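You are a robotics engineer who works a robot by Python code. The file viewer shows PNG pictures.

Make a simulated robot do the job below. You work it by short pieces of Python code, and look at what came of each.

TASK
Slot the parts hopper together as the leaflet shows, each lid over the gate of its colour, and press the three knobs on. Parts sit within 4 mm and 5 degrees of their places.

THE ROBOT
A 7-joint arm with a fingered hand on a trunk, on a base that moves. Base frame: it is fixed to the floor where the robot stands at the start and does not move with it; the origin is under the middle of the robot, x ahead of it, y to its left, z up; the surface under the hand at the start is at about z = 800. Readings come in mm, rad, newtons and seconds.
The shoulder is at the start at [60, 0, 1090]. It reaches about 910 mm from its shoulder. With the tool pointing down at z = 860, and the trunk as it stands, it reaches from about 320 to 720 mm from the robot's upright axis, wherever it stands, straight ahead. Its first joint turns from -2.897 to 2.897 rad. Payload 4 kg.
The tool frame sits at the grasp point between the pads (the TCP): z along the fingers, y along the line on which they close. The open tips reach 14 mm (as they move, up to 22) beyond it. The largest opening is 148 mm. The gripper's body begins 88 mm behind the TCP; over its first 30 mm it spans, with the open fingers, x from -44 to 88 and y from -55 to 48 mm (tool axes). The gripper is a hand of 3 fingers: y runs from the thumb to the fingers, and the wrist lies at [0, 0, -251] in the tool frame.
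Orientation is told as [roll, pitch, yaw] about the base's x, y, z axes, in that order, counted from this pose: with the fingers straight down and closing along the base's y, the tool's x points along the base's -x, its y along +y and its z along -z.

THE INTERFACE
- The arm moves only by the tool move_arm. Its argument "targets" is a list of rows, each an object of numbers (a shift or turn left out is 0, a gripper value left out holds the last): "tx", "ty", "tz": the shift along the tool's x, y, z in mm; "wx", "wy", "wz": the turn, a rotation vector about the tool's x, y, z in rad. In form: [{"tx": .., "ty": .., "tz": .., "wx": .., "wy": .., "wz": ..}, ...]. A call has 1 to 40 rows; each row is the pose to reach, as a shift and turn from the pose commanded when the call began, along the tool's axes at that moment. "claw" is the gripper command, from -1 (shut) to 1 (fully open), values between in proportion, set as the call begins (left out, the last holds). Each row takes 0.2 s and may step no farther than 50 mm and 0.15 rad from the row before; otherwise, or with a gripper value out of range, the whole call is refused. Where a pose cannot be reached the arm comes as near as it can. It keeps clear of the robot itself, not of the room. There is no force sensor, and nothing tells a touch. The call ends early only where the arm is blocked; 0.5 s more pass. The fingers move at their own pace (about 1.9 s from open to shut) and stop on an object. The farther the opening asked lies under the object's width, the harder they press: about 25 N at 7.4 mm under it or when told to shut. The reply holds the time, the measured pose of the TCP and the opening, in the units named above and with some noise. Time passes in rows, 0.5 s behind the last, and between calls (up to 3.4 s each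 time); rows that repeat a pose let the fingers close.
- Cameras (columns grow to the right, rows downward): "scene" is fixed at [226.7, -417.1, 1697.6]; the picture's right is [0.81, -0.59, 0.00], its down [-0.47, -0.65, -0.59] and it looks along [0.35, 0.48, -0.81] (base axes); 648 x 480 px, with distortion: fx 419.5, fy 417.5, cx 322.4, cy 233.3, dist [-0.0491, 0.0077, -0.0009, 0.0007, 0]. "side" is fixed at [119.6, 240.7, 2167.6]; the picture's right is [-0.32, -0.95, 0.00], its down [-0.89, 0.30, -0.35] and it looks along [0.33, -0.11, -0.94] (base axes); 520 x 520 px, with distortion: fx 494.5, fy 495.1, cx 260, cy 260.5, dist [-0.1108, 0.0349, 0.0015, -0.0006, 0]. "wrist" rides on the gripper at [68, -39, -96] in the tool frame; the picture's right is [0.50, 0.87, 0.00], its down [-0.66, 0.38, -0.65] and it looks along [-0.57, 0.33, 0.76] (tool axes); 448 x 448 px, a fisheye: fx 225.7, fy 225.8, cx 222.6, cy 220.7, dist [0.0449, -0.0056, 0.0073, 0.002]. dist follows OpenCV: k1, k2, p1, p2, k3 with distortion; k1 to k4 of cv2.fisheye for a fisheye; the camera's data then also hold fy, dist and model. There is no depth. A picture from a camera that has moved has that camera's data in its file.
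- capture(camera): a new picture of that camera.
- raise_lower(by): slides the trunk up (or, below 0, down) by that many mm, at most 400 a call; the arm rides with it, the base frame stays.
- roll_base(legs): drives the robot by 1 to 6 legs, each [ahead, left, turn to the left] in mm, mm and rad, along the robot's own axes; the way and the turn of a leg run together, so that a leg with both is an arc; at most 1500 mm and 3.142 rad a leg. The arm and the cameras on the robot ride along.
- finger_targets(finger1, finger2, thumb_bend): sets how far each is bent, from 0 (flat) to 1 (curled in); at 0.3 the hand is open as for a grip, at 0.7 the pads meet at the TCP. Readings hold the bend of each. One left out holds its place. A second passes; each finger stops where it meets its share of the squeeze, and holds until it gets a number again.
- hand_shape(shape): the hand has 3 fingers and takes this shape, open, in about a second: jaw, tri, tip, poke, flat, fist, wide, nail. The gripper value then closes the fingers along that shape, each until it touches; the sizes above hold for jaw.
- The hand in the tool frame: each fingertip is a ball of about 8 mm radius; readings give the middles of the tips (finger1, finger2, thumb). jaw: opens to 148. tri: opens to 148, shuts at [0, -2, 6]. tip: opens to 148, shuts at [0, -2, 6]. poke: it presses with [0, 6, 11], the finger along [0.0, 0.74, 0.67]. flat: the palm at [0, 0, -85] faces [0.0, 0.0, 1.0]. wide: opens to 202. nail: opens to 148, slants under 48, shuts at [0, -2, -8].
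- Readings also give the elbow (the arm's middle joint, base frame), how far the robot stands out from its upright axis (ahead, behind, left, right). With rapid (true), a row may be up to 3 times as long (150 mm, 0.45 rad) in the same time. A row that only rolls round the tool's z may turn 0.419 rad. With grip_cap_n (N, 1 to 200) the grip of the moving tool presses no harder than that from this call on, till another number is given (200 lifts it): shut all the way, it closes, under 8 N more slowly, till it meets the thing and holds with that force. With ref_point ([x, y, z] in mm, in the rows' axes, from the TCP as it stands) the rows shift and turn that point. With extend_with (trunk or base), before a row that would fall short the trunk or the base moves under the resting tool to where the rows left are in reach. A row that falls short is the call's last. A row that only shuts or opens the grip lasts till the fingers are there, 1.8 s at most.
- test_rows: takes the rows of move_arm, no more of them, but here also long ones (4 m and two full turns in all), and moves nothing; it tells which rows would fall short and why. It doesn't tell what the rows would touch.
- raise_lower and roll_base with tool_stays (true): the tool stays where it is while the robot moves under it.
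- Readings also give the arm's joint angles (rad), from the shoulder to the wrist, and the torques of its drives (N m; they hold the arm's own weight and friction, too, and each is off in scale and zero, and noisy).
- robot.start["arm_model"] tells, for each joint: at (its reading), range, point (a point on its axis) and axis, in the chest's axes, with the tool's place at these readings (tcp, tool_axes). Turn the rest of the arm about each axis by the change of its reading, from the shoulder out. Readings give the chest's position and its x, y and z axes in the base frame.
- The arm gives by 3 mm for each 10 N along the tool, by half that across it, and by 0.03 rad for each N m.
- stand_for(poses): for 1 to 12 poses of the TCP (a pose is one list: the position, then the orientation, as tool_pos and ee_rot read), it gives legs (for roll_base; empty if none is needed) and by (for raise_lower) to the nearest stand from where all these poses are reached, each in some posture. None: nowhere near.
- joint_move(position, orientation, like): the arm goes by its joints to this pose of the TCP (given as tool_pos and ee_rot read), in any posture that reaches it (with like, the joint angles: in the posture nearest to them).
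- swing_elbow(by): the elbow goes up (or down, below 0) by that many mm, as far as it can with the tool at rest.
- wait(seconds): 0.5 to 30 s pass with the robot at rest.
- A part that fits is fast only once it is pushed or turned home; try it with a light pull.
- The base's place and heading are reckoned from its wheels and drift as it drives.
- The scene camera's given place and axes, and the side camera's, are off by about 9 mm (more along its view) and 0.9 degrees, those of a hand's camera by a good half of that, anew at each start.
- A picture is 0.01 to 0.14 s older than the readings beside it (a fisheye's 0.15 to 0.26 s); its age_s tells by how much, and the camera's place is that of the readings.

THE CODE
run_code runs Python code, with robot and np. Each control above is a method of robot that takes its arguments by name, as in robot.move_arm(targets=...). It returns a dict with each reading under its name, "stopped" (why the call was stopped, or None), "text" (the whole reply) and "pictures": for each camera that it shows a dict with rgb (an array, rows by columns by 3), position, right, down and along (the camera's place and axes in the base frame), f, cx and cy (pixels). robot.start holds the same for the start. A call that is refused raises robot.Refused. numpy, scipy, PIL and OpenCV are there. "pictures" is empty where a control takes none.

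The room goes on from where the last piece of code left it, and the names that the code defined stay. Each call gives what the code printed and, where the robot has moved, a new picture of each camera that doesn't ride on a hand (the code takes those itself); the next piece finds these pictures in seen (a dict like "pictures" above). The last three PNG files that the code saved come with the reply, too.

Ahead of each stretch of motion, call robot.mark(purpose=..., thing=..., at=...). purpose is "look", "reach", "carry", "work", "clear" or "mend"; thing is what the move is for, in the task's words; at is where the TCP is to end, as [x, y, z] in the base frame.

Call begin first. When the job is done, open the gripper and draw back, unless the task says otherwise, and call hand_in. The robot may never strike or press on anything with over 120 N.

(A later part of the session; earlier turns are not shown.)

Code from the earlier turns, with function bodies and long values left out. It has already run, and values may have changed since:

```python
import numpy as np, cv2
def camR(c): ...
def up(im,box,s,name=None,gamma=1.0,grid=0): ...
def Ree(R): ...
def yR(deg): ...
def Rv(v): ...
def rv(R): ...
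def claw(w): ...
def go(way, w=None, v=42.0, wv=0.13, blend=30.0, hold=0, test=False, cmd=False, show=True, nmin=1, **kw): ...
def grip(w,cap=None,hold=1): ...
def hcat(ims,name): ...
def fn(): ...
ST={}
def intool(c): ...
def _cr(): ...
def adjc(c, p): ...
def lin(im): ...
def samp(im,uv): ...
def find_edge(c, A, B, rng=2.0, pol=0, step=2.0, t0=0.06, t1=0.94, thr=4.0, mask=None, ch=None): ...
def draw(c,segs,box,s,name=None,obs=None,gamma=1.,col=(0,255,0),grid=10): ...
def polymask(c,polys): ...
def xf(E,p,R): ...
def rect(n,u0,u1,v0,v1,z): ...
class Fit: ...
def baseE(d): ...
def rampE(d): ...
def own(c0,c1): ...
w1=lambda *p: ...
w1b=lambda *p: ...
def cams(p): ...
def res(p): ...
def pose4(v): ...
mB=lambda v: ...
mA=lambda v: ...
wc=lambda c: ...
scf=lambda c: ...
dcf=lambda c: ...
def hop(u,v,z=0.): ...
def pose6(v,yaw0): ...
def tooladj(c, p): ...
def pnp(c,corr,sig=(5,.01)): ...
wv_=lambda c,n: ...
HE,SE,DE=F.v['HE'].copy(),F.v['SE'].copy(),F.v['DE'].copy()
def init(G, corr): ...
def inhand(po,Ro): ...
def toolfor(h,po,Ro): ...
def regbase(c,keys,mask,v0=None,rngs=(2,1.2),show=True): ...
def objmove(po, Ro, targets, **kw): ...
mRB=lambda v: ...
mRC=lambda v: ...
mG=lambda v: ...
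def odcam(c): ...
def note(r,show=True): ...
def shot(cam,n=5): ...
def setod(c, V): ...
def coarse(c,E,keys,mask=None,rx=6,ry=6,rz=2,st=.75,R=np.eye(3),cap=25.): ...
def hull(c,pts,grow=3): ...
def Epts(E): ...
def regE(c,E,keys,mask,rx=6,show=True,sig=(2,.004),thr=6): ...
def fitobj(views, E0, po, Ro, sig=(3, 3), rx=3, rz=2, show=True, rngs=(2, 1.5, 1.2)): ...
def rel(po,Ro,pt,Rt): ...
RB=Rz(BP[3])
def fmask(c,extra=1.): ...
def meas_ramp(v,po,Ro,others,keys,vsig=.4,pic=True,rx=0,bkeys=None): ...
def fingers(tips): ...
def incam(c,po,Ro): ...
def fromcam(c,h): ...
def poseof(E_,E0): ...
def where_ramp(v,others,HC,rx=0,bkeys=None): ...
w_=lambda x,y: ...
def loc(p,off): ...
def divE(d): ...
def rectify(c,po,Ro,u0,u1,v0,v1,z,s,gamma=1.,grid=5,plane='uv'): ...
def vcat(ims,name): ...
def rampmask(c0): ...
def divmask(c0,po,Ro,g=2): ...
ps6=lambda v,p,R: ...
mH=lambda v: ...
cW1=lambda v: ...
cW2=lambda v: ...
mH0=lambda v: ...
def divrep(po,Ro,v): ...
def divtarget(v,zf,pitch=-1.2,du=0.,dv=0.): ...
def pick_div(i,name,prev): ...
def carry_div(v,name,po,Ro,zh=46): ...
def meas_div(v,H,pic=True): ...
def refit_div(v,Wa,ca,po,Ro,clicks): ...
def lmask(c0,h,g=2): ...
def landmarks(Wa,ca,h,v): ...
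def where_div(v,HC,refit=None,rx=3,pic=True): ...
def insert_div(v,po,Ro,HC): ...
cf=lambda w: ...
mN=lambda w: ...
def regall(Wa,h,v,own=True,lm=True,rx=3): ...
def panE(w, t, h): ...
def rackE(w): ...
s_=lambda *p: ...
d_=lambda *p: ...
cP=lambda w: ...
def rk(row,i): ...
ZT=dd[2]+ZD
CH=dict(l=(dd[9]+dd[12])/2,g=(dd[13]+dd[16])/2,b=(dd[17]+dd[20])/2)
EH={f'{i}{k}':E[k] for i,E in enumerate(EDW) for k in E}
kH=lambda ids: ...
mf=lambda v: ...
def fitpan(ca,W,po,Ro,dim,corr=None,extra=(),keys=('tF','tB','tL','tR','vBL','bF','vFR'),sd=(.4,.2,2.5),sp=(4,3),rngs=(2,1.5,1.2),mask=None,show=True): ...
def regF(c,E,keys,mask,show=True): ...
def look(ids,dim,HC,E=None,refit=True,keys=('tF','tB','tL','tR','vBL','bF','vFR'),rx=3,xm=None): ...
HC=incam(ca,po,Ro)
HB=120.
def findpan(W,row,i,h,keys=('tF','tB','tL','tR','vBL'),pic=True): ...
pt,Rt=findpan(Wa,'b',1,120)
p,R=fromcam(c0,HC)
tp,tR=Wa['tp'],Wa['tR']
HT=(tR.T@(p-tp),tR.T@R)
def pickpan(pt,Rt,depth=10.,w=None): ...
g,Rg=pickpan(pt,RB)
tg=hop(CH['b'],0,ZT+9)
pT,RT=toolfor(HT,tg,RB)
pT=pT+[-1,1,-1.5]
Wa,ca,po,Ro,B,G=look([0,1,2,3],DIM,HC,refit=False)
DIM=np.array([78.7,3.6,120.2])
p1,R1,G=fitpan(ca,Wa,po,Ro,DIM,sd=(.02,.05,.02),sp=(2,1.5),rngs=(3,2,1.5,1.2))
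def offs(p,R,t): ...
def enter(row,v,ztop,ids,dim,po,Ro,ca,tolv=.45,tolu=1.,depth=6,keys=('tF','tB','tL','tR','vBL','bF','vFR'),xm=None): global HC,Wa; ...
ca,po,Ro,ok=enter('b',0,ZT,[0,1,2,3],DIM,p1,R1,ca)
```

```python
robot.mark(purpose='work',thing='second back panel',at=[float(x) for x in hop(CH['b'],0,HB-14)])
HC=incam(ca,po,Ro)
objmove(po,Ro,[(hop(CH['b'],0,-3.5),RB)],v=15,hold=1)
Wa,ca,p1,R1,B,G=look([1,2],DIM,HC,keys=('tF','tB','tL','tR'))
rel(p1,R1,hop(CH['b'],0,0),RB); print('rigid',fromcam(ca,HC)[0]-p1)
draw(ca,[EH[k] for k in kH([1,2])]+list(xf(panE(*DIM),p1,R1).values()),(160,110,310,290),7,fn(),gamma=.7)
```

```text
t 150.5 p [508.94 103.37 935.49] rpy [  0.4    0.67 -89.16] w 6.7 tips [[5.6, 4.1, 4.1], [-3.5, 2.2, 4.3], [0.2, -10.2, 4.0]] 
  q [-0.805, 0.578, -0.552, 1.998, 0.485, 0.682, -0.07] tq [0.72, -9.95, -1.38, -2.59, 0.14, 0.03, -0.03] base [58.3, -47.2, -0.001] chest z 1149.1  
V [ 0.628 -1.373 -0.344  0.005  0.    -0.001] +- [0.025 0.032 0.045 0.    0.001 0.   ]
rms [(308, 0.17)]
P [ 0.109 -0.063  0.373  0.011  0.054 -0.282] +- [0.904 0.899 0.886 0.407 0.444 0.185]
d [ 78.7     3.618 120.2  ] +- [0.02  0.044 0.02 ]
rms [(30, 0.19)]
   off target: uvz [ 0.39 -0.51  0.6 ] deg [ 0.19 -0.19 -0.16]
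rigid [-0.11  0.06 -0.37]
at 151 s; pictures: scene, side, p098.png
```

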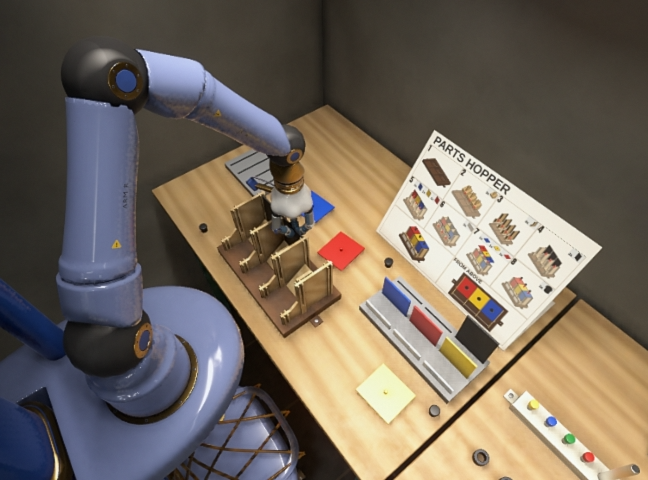

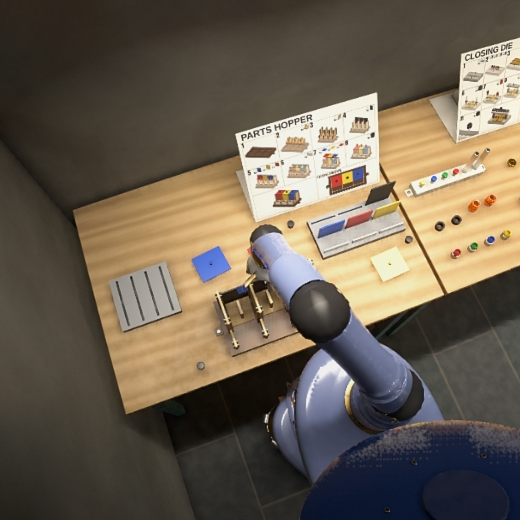

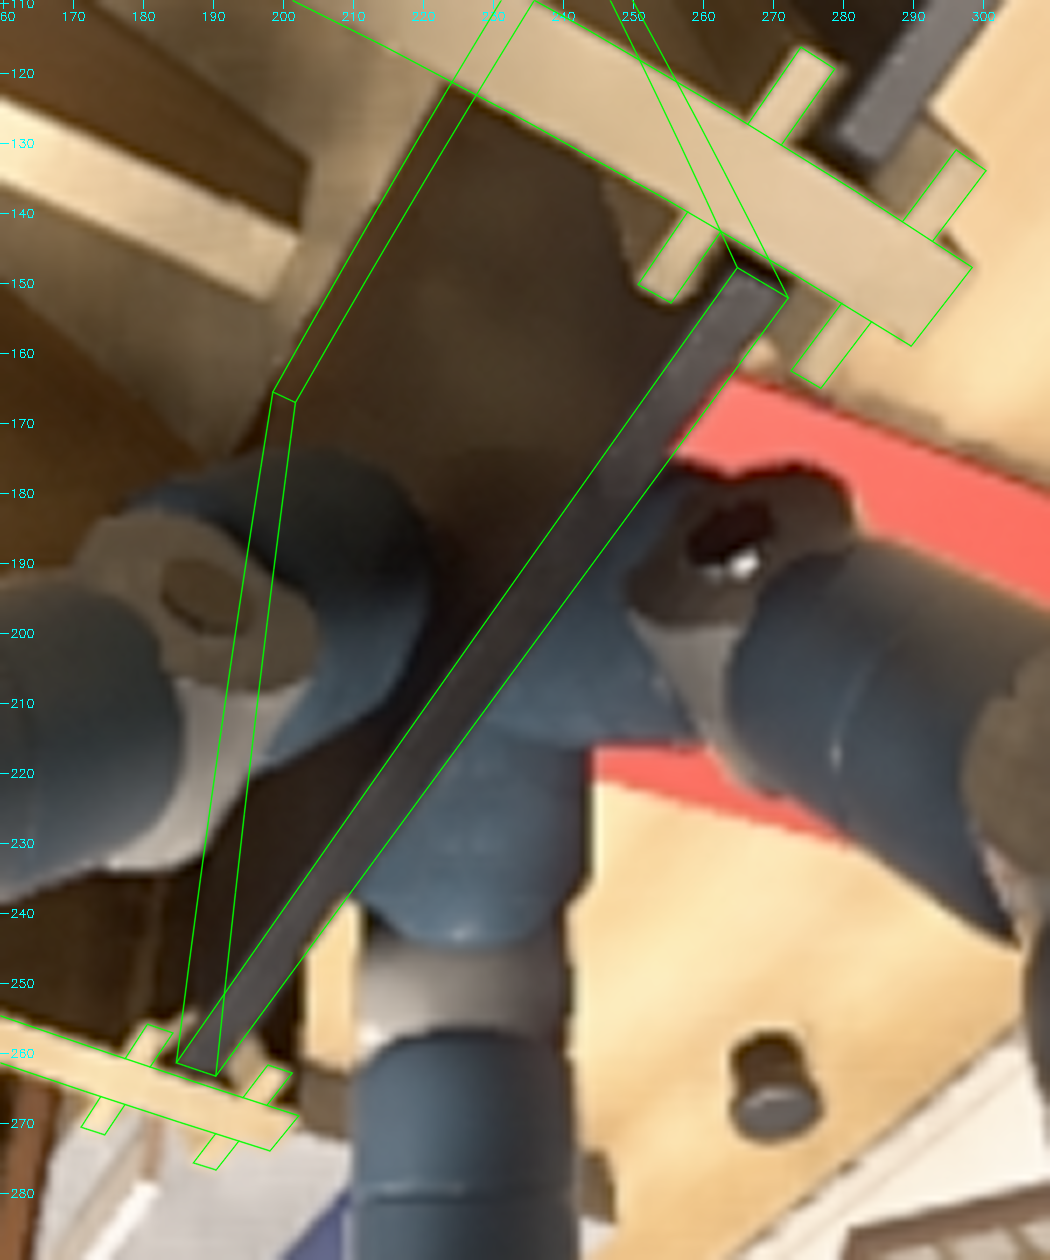

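```python
YG=-89.6
def leave(thing,nxt,t,w=26,w2=28,mid=None,upz=62):
    robot.mark(purpose='clear',thing=thing,at=[float(x) for x in ST['p']+[0,0,50]])
    grip(w); p=ST['p'].copy()
    robot.mark(purpose='reach',thing=nxt,at=[float(x) for x in t+[0,0,-10]])
    way=[(p+[0,0,upz],ST['R']),(t+[-25,70,65] if mid is None else mid,yR(YG)),(t+[0,0,26],yR(YG))]
    go(way,v=42,blend=30,hold=2)
t=rk('b',2)+RB@[1.,0,0]
leave('second back panel','third back panel',t,w=28)
Wa=shot('wrist'); pt,Rt=findpan(Wa,'b',2,120); print(pt,ST['p'],ST['cp'])
```

```text
t 152.0 p [508.44 102.49 931.43] rpy [  0.27   0.73 -89.14] w 28.5 tips [[18.0, 10.7, 6.1], [-19.4, 11.0, 6.1], [-0.3, -21.9, 5.8]] 
  q [-0.803, 0.585, -0.546, 2.0, 0.49, 0.677, -0.072] tq [0.25, -14.25, -2.54, -4.28, -0.01, 0.03, 0.01] base [58.3, -47.2, -0.001] chest z 1148.9  
t 155.4 p [ 667.41 -316.1   951.54] rpy [ -0.29  -0.03 -89.53] w 28.5 tips [[18.0, 10.7, 6.1], [-19.4, 11.0, 6.1], [-0.3, -21.9, 5.8]] 
  q [0.213, 1.07, -0.553, 0.969, 0.51, 1.223, -0.698] tq [-0.12, -22.01, -3.32, -5.57, 0.02, 0.05, -0.04] base [58.3, -47.1, -0.001] chest z 1149.2  
P [-3.178  0.3    0.963 -0.063 -0.245 -0.374] +- [0.136 0.194 0.466 0.264 0.429 0.115]
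rms [(99, 0.17)]
[ 664.99 -316.9   927.87] [ 667.41 -316.1   951.54] [ 669.17 -317.08  952.91]
at 155 s; pictures: scene, side, p099.png
```

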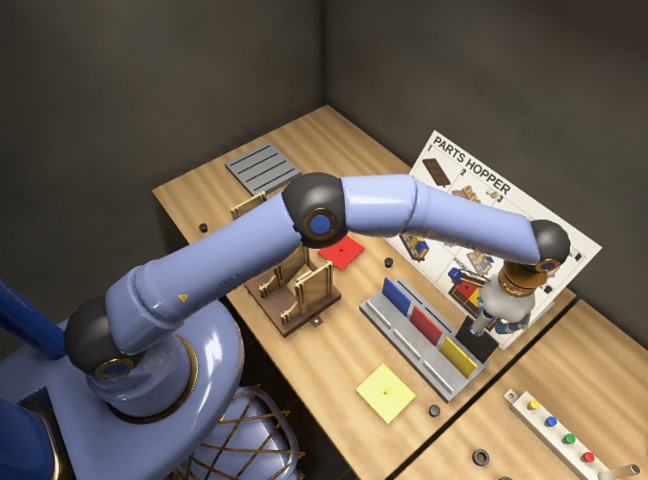

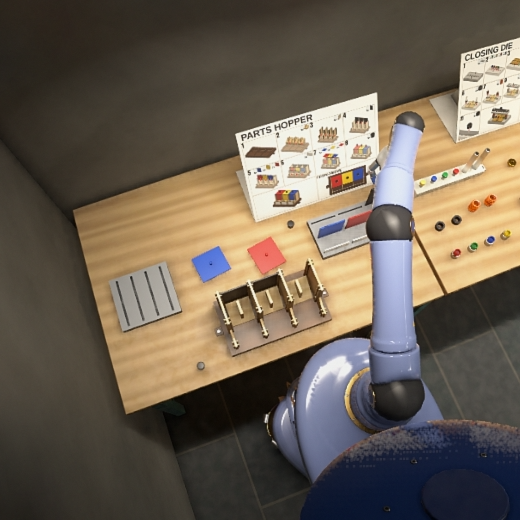

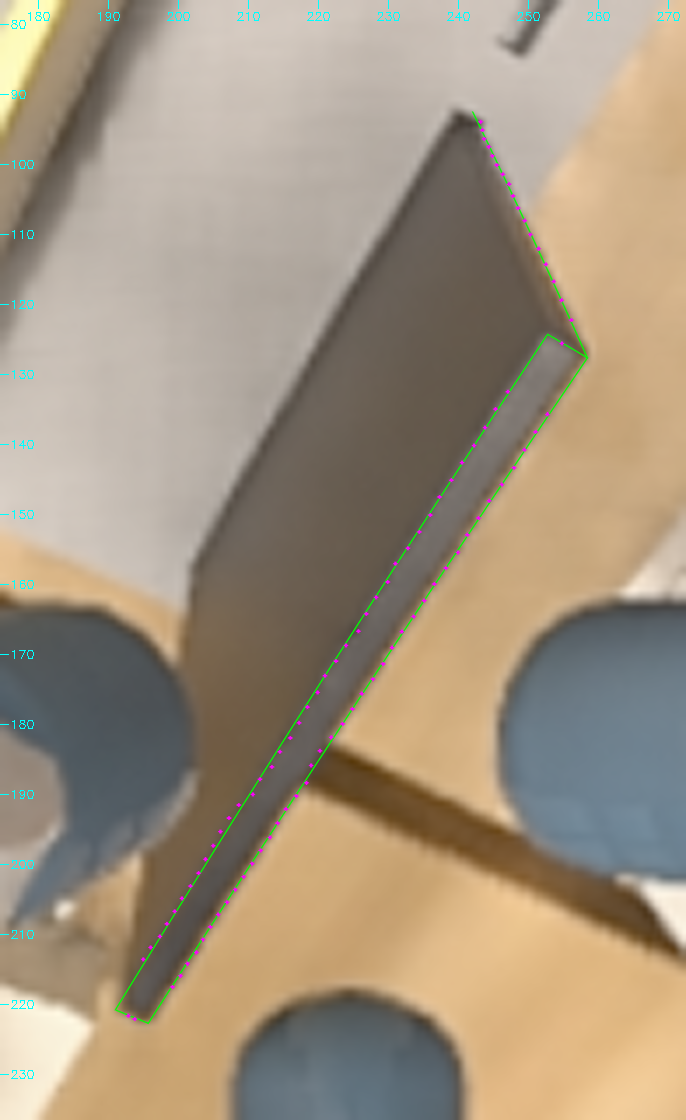

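```python
g,Rg=pickpan(pt,RB)
VB=-86.03
tg=hop(CH['b'],VB,ZT+9); pT,RT=toolfor(HT,tg,RB); pT=pT+[-2.5,1,-1.]
robot.mark(purpose='carry',thing='third back panel',at=[float(x) for x in pT])
go([(g+[0,0,125],Rg),(pT+[25,-50,22],RT),(pT,RT)],v=36,blend=45,hold=2)
Wa,ca,po,Ro,B,G=look([1,2,3],DIM,HC,refit=False)
p1,R1,G=fitpan(ca,Wa,po,Ro,DIM,sd=(.02,.05,.02),sp=(2,1.5),rngs=(3,2,1.5,1.2))
rel(p1,R1,hop(CH['b'],VB,ZT),RB)
draw(ca,[EH[k] for k in kH([1,2,3])]+list(xf(panE(*DIM),p1,R1).values()),(100,0,320,290),5,fn(),gamma=.8)
```

```text
t 156.8 p [ 668.92 -317.21  917.22] rpy [  0.05   0.01 -90.08] w 28.5 tips [[18.0, 10.7, 6.1], [-19.4, 11.0, 6.1], [-0.3, -21.9, 5.8]] 
  q [0.218, 1.112, -0.532, 0.99, 0.522, 1.155, -0.7] tq [0.21, -22.29, -3.45, -5.35, -0.06, 0.07, -0.04] base [58.3, -47.2, -0.001] chest z 1149.2  
t 158.3 p [ 668.62 -317.1   917.31] rpy [  0.04   0.01 -90.07] w 3.7 tips [[5.5, 3.8, 4.9], [-5.4, 4.3, 5.4], [0.4, -10.6, 6.4]] 
  q [0.218, 1.112, -0.532, 0.991, 0.522, 1.154, -0.7] tq [0.27, -21.71, -3.46, -5.96, -0.01, 0.06, -0.01] base [58.3, -47.2, -0.001] chest z 1149.1  
t 162.1 p [ 508.29   17.85 1066.63] rpy [ -0.18  -0.3  -90.03] w 3.4 tips [[5.2, 4.0, 4.9], [-3.8, 4.0, 4.9], [-0.3, -10.0, 5.1]] 
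  q [-0.752, 0.279, -0.682, 1.946, 0.202, 0.99, -0.021] tq [0.48, -10.11, -1.64, -6.6, 0.09, 0.15, -0.05] base [58.3, -47.2, -0.001] chest z 1149.4  
V [ 1.826 -0.573  0.2   -0.001 -0.001 -0.002] +- [0.184 0.124 0.133 0.001 0.001 0.001]
rms [(321, 0.23)]
P [ 0.643  1.788 -1.239  1.019 -0.15   0.865] +- [0.085 0.172 0.248 0.1   0.045 0.082]
d [ 78.7     3.585 120.2  ] +- [0.02  0.044 0.02 ]
rms [(97, 0.16)]
   off target: uvz [-1.92  0.3   8.54] deg [-0.09  0.16  0.02]
at 162 s; pictures: scene, side, p100.png
```

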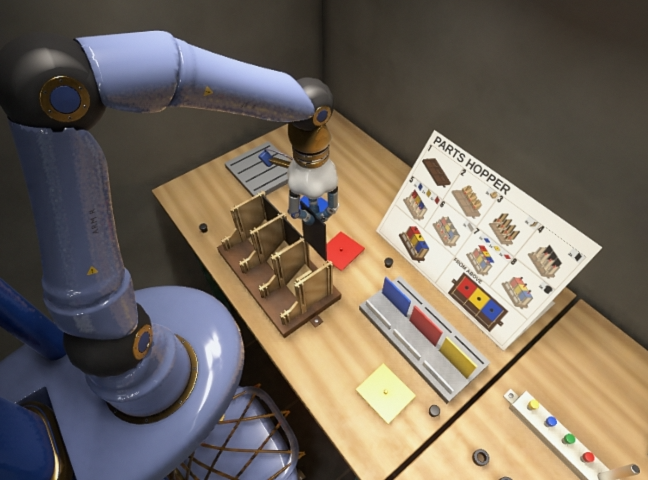

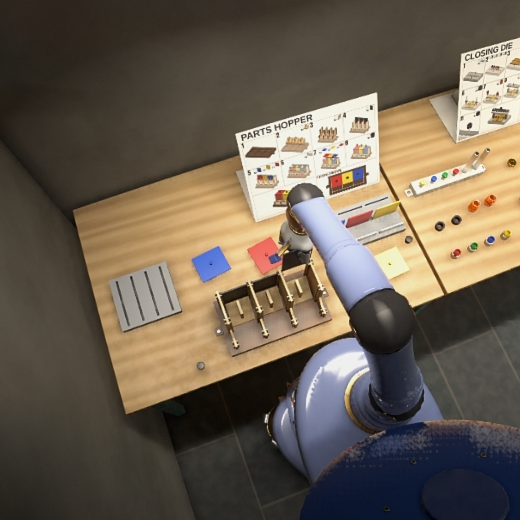

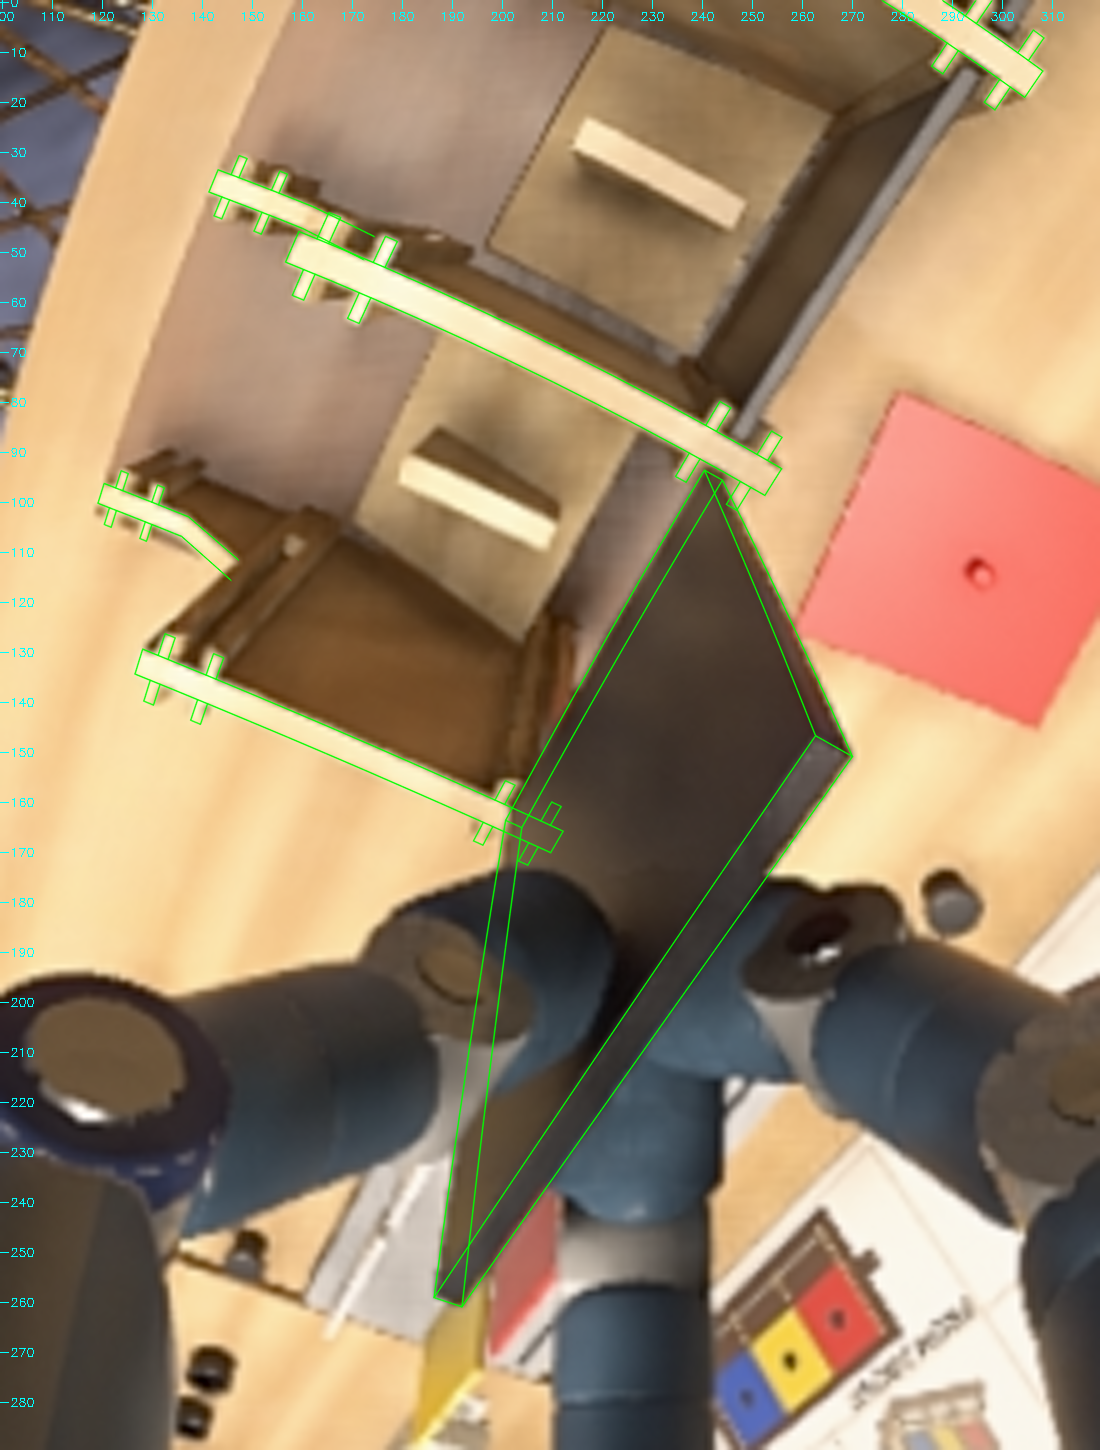

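```python
ca,po,Ro,ok=enter('b',VB,ZT,[1,2,3],DIM,p1,R1,ca)
d,a=offs(po,Ro,hop(CH['b'],VB,ZT))
if ok and d[2]<-4.5 and np.abs(a).max()<.8 and np.abs(d[:2]).max()<1.3:
    robot.mark(purpose='work',thing='third back panel',at=[float(x) for x in hop(CH['b'],VB,HB-14)])
    HC=incam(ca,po,Ro)
    objmove(po,Ro,[(hop(CH['b'],VB,-3.5),RB)],v=15,hold=1)
    Wa,ca,po,Ro,B,G=look([2,3],DIM,HC,keys=('tF','tB','tL','tR'))
    rel(po,Ro,hop(CH['b'],VB,0),RB); print('rigid',fromcam(ca,HC)[0]-po)
draw(ca,[EH[k] for k in kH([2,3])]+list(xf(panE(*DIM),po,Ro).values()),(160,70,310,290),6,fn(),gamma=.7)
```

```text
t 163.0 p [ 509.63   18.52 1059.29] rpy [ -0.23  -0.29 -90.08] w 3.4 tips [[5.2, 4.0, 4.9], [-3.8, 4.0, 4.9], [-0.3, -10.0, 5.1]] 
  q [-0.744, 0.295, -0.675, 1.946, 0.215, 0.976, -0.031] tq [-0.27, -11.12, -1.92, -5.79, 0.02, 0.03, 0.01] base [58.3, -47.1, -0.001] chest z 1149.4  
V [ 2.626 -1.363  1.552  0.001 -0.001 -0.   ] +- [0.164 0.113 0.129 0.001 0.001 0.001]
rms [(336, 0.15)]
P [ 0.033 -0.036 -0.169  0.016 -0.005 -0.067] +- [0.081 0.172 0.239 0.099 0.044 0.079]
d [ 78.7     3.607 120.2  ] +- [0.02  0.044 0.02 ]
rms [(101, 0.15)]
   off target: uvz [0.18 0.33 2.38] deg [0.06 0.19 0.03]
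t 164.3 p [ 510.9    17.1  1052.01] rpy [  0.24  -0.62 -90.18] w 3.4 tips [[5.2, 4.0, 4.9], [-3.8, 4.0, 4.9], [-0.3, -10.0, 5.1]] 
  q [-0.744, 0.3, -0.672, 1.969, 0.216, 0.942, -0.031] tq [0.16, -10.52, -1.91, -5.58, -0.03, 0.0, 0.04] base [58.3, -47.2, -0.001] chest z 1149.4  
V [ 0.321 -0.254  1.125  0.002  0.     0.002] +- [0.146 0.104 0.135 0.001 0.001 0.001]
rms [(321, 0.16)]
P [-0.003  0.133  0.129  0.049 -0.015  0.081] +- [0.082 0.192 0.238 0.108 0.044 0.08 ]
d [ 78.7     3.605 120.2  ] +- [0.02  0.044 0.02 ]
rms [(94, 0.15)]
   off target: uvz [-0.16 -0.4  -5.22] deg [-0.2  -0.2   0.14]
t 166.8 p [510.14  18.29 934.59] rpy [  0.42  -0.25 -90.07] w 3.6 tips [[5.2, 4.0, 4.9], [-3.8, 4.0, 4.9], [-0.3, -10.0, 5.1]] 
  q [-0.616, 0.536, -0.541, 2.068, 0.443, 0.644, -0.222] tq [-0.28, -9.2, -1.07, -1.75, 0.1, -0.08, -0.01] base [58.3, -47.2, -0.001] chest z 1150.1  
V [ 2.003 -0.878  2.15   0.002  0.001 -0.   ] +- [0.026 0.035 0.047 0.    0.001 0.   ]
rms [(317, 0.28)]
P [ 0.086 -0.176  0.742 -0.175  0.001 -0.273] +- [0.899 0.85  0.453 0.341 0.432 0.159]
d [ 78.7     3.619 120.2  ] +- [0.02  0.044 0.02 ]
rms [(34, 0.22)]
   off target: uvz [1.16 0.59 1.26] deg [-0.04 -0.36 -0.17]
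rigid [-0.09  0.18 -0.74]
at 167 s; pictures: scene, side, p101.png
```

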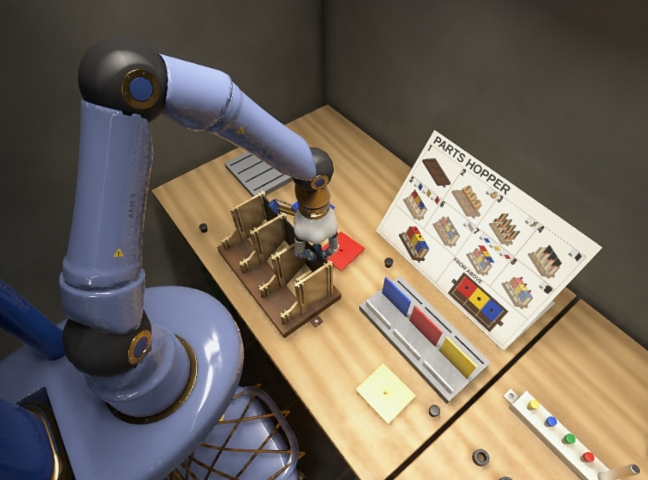

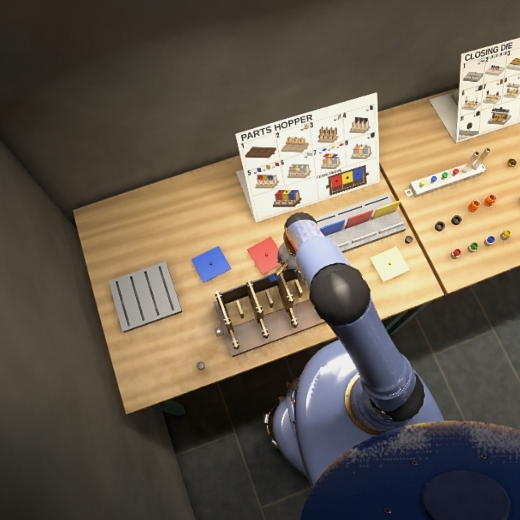

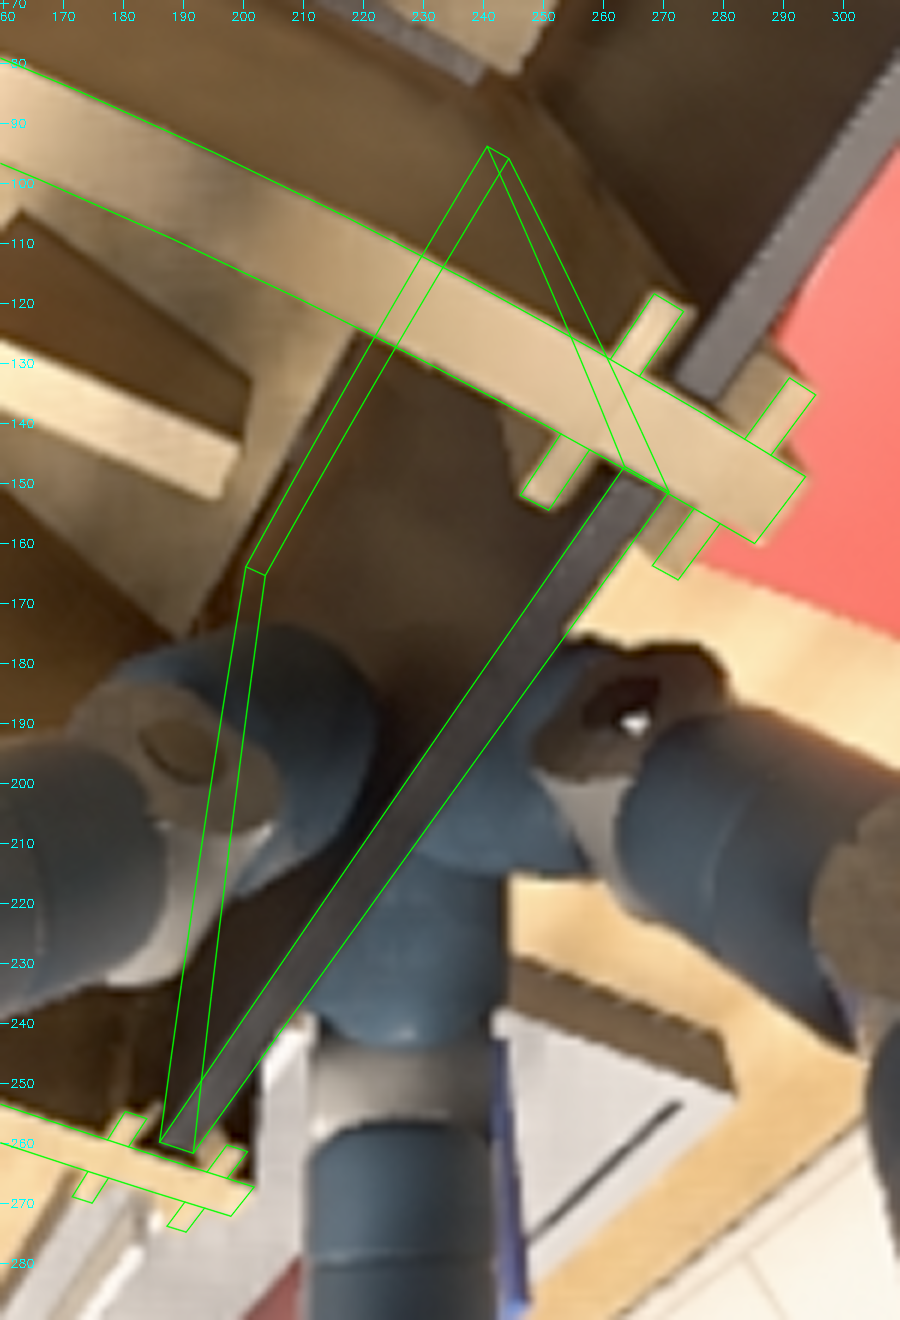

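```python
HG=86.
t=rk('g',0)+RB@[1.,0,0]; print(t)
leave('third back panel','blue gate',t,w=28,mid=t+[-25,40,85])
Wa=shot('wrist'); pt,Rt=findpan(Wa,'g',0,HG); print(pt,ST['p'],ST['cp'])
c0=adjc(Wa,HE); up(c0['rgbf'],(0,0,448,448),3,fn())
```

```text
[ 613.76 -138.29  893.35]
t 168.2 p [510.85  17.87 931.09] rpy [  0.31  -0.23 -90.16] w 27.3 tips [[19.2, 11.4, 6.4], [-18.7, 11.5, 5.9], [0.6, -22.2, 6.1]] 
  q [-0.611, 0.545, -0.534, 2.072, 0.452, 0.634, -0.227] tq [0.24, -13.53, -2.37, -4.7, 0.0, 0.05, 0.05] base [58.3, -47.1, -0.001] chest z 1149.5  
t 170.5 p [ 613.03 -138.67  919.14] rpy [ -0.33  -0.14 -89.57] w 27.9 tips [[19.2, 11.4, 6.4], [-18.7, 11.5, 5.9], [0.6, -22.2, 6.1]] 
  q [-0.176, 0.803, -0.515, 1.625, 0.485, 0.85, -0.543] tq [0.05, -17.98, -3.19, -5.05, -0.01, 0.03, 0.08] base [58.3, -47.2, -0.001] chest z 1149.5  
P [-1.686 -0.868  0.273  0.029 -0.278 -0.311] +- [0.136 0.204 0.468 0.266 0.469 0.114]
rms [(96, 0.15)]
[ 611.1  -139.23  893.62] [ 613.03 -138.67  919.14] [ 613.76 -138.29  919.35]
at 171 s; pictures: scene, side, p102.png, p103.png
```

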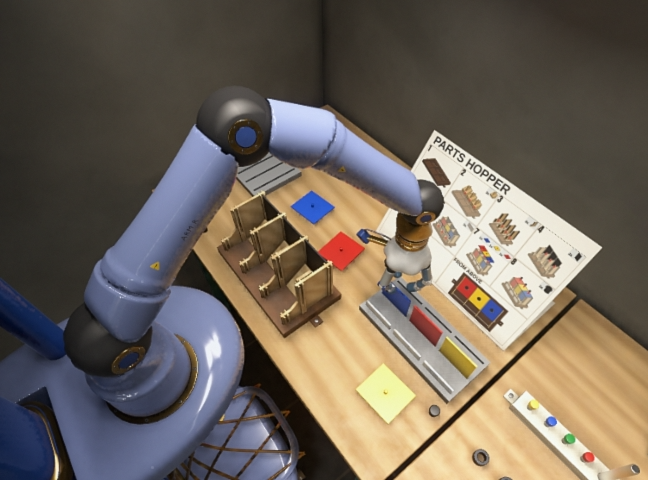

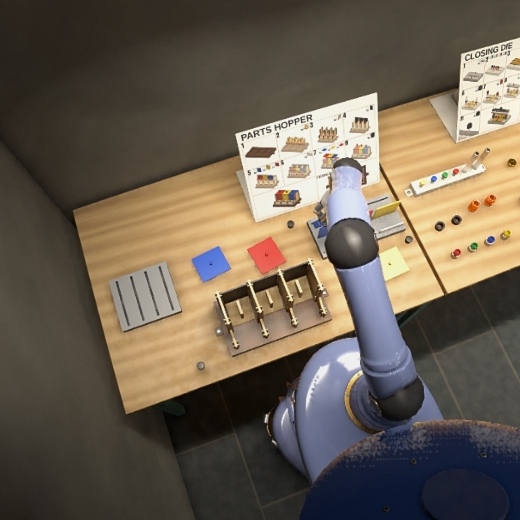

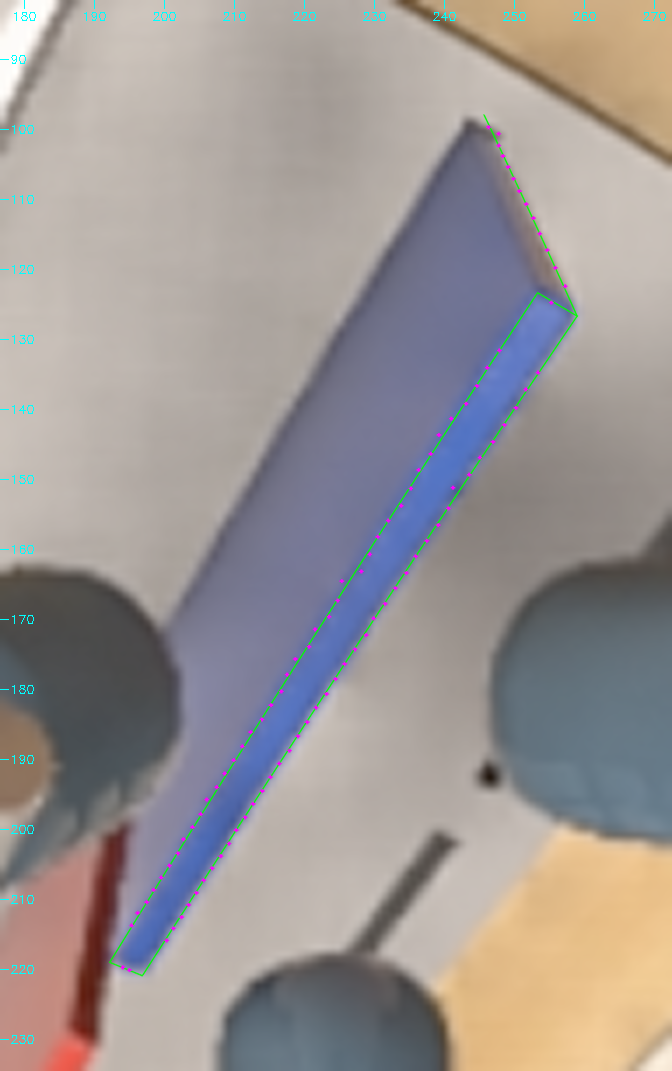

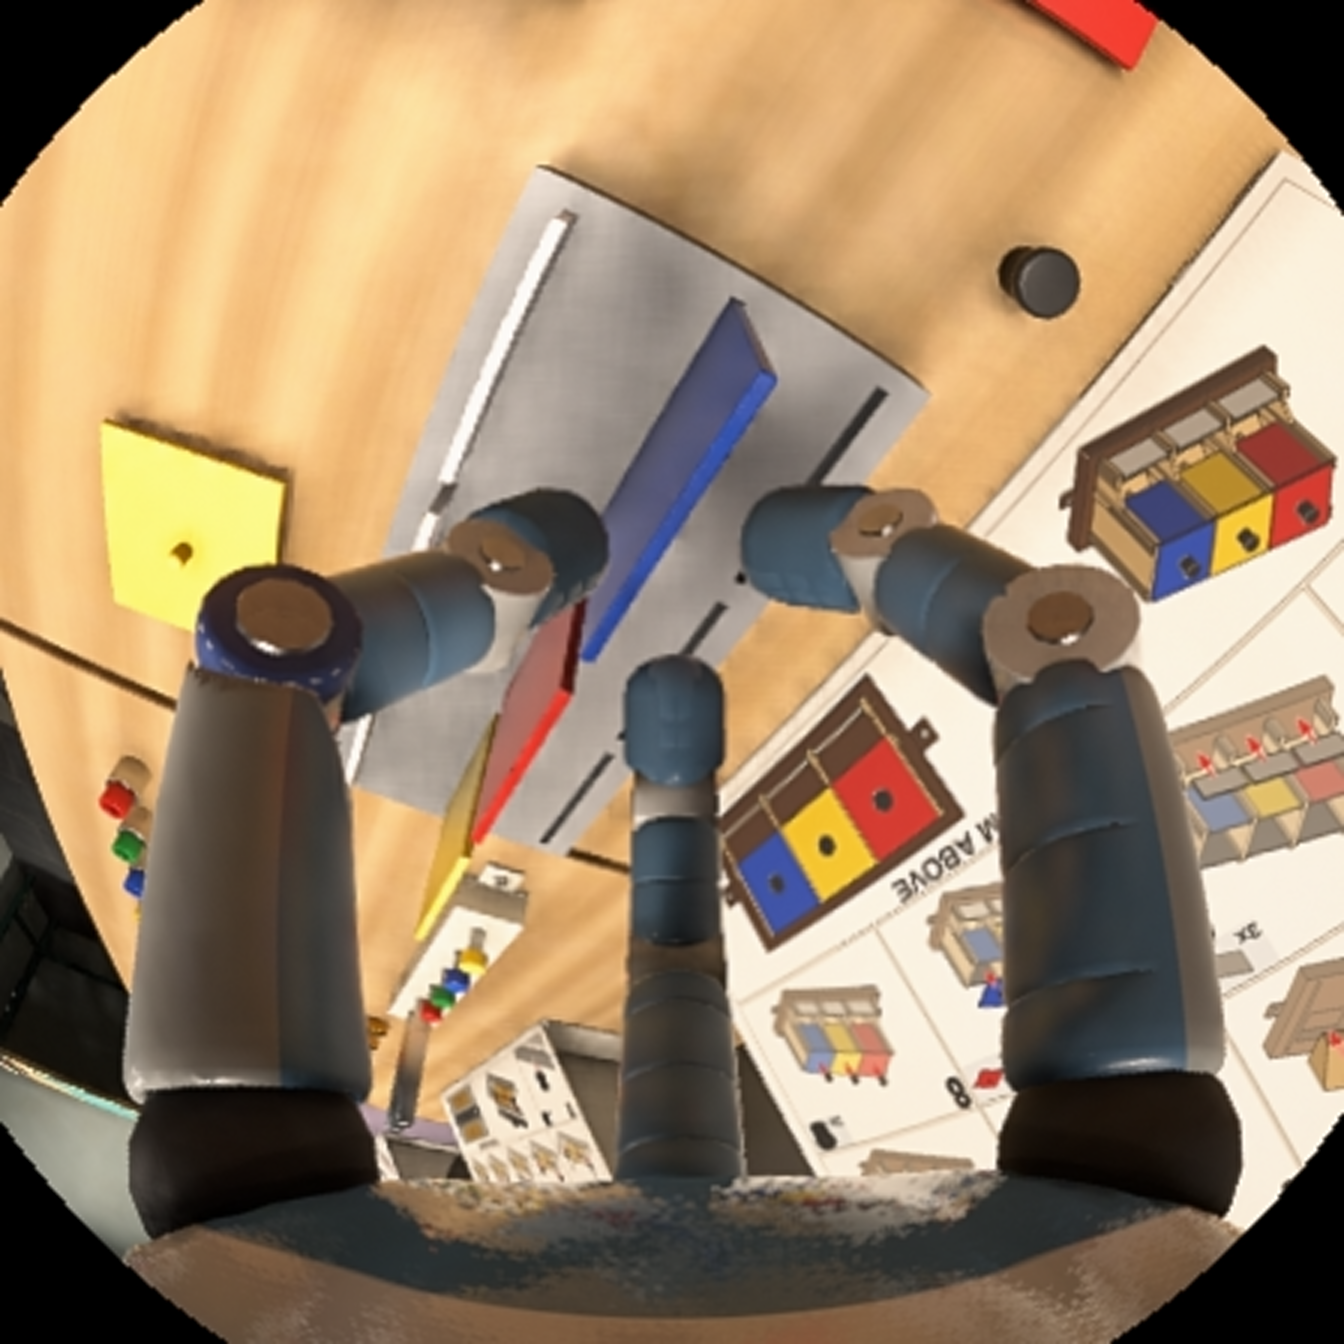

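```python
ttop=HT[0]+HT[1]@[0,0,120.4]
def held(h,depth): return (ttop+[0,0,10-depth]-HT[1]@[0,0,h],HT[1])
HTg=held(HG,8.5)
tg=hop(CH['g'],VB,ZT+10); pT,RT=toolfor(HTg,tg,RB); pT=pT+[-1.5,1,-1.]
print(go([(ST['p']+[0,0,100],ST['R']),(pT,RT),(pT-[0,0,100],RT)],test=True))
```

```text
13 every row is in reach
fingertips at the last pose, as now bent (base frame): [[449.0, 35.0, 928.0], [449.0, -3.0, 928.0], [416.0, 16.0, 928.0]]
None
at 171 s; pictures: scene, side
```

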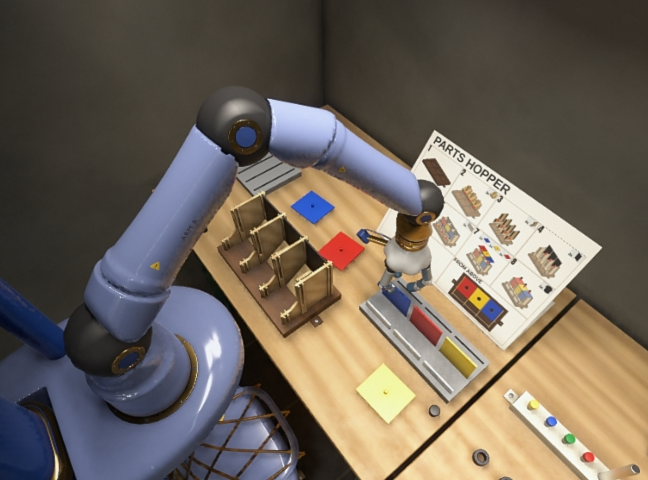

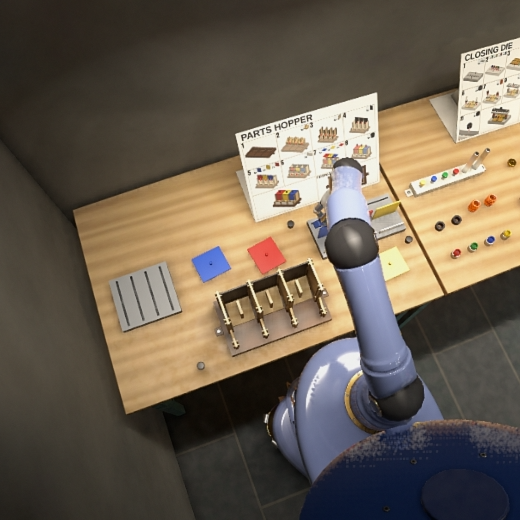

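```python
g,Rg=pickpan(pt,RB,8.5)
robot.mark(purpose='carry',thing='blue gate',at=[float(x) for x in pT])
go([(g+[0,0,100],Rg),(np.r_[g[:2]+[-35,25],pT[2]+14],Rg),(pT+[30,-25,14],RT),(pT,RT)],v=36,blend=40,hold=2)
DG=np.array([78.7,3.6,HG])
W=shot('wrist'); c0=adjc(W,HE); HC=incam(c0,W['tp']+W['tR']@HTg[0],W['tR']@HTg[1])
Wa,ca,po,Ro,B,G=look([1,2,3],DG,HC,refit=False)
rel(po,Ro,hop(CH['g'],VB,ZT),RB)
draw(ca,[EH[k] for k in kH([1,2,3])]+list(xf(panE(*DG),po,Ro).values()),(130,20,350,290),5,fn(),gamma=.8)
```

```text
t 171.9 p [ 613.45 -138.24  884.94] rpy [ -0.01   0.21 -90.1 ] w 27.9 tips [[19.2, 11.4, 6.4], [-18.7, 11.5, 5.9], [0.6, -22.2, 6.1]] 
  q [-0.145, 0.864, -0.473, 1.625, 0.52, 0.782, -0.56] tq [0.6, -18.3, -3.03, -4.67, 0.02, 0.02, -0.01] base [58.3, -47.1, -0.001] chest z 1149.5  
t 173.2 p [ 613.37 -138.33  885.15] rpy [ -0.01   0.21 -90.08] w 4.4 tips [[8.6, 5.2, 4.8], [-5.2, 5.2, 6.5], [-0.3, -12.9, 5.7]] 
  q [-0.145, 0.864, -0.473, 1.625, 0.52, 0.782, -0.56] tq [0.26, -17.77, -2.95, -4.86, 0.02, 0.08, 0.02] base [58.3, -47.2, -0.001] chest z 1149.5  
t 176.4 p [ 434.27   15.16 1033.15] rpy [ -0.26  -0.6  -89.93] w 3.6 tips [[6.3, 5.4, 4.0], [-4.0, 4.9, 5.1], [-0.1, -9.7, 5.6]] 
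  q [-0.771, 0.108, -0.6, 2.243, 0.072, 0.815, 0.124] tq [0.8, -7.51, -0.6, -5.83, 0.09, 0.16, 0.03] base [58.3, -47.2, -0.001] chest z 1149.2  
V [ 2.122 -0.146  0.571  0.    -0.001 -0.002] +- [0.164 0.109 0.087 0.001 0.001 0.001]
rms [(361, 0.17)]
   off target: uvz [ 0.27 -0.28  8.98] deg [-0.16 -0.   -0.14]
at 176 s; pictures: scene, side, p104.png
```

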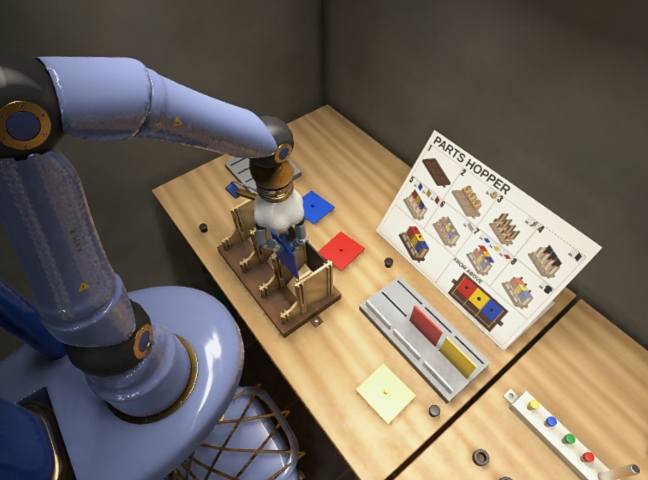

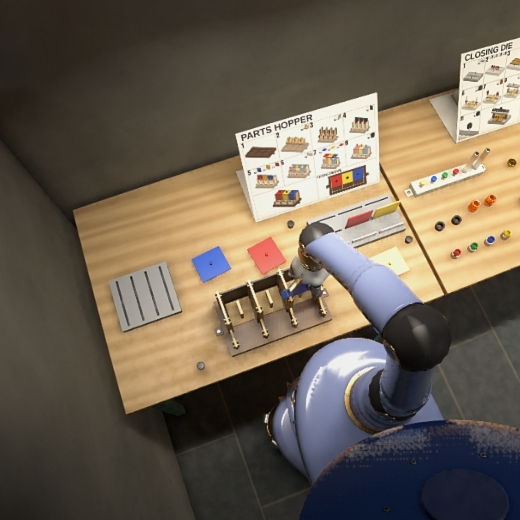

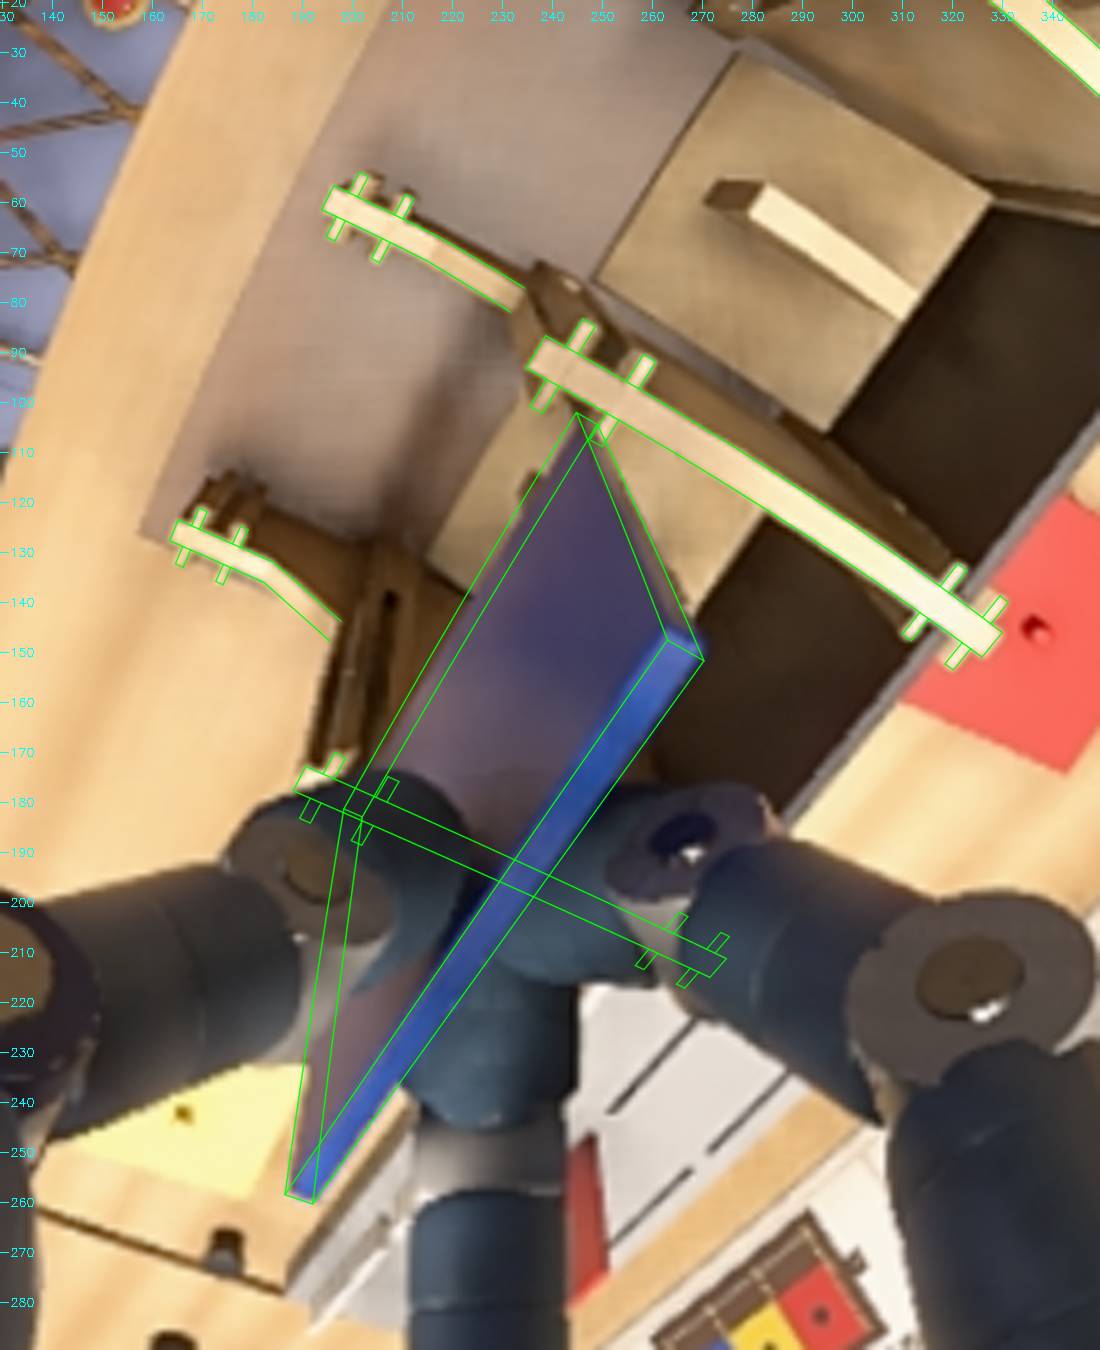

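```python
corr=[(ca,'vFL',0,(246,105.5)),(ca,'vFL',1,(263,143.8)),(ca,'vBL',1,(270.3,148)),(ca,'tR',1,(187.5,257.8))]
p1,R1,G=fitpan(ca,Wa,po,Ro,DG,corr,sd=(.05,.05,3),sp=(3,1.5),rngs=(2,1.5,1.2),keys=('tF','tB','tL','tR','vBL','vFL','bF','vFR'))
rel(p1,R1,hop(CH['g'],VB,ZT),RB); G.pic([0],(170,80,290,275),7,fn(),gamma=.7)
Sa=shot('scene'); cs=adjc(Sa,SE); Ew=xf(panE(*G.v['d']),p1,R1)
d=dict(cs); R=camR(cs)@Rv([.49/420,.9/420,0]); d['right'],d['down'],d['along']=R.T; cs=d
bx=(255,215,325,300); hcat([draw(cs,list(Ew.values())+[EH[k] for k in kH([2,3])],bx,12),up(cs['rgbf'],bx,12,gamma=.7)],fn())
```

```text
init res [-0.1 -0.2  0.1  0.1 -0.   0.  -0.  -0. ]
P [ 1.15  -1.392 -0.526 -1.651 -0.762 -0.086] +- [0.365 0.324 1.913 0.179 0.212 0.09 ]
d [78.699  3.612 85.984] +- [0.05  0.041 1.839]
rms [(116, 0.15)]
   off target: uvz [ 1.41 -1.67  8.46] deg [-1.81 -0.76 -0.22]
at 176 s; pictures: p105.png, p106.png
```

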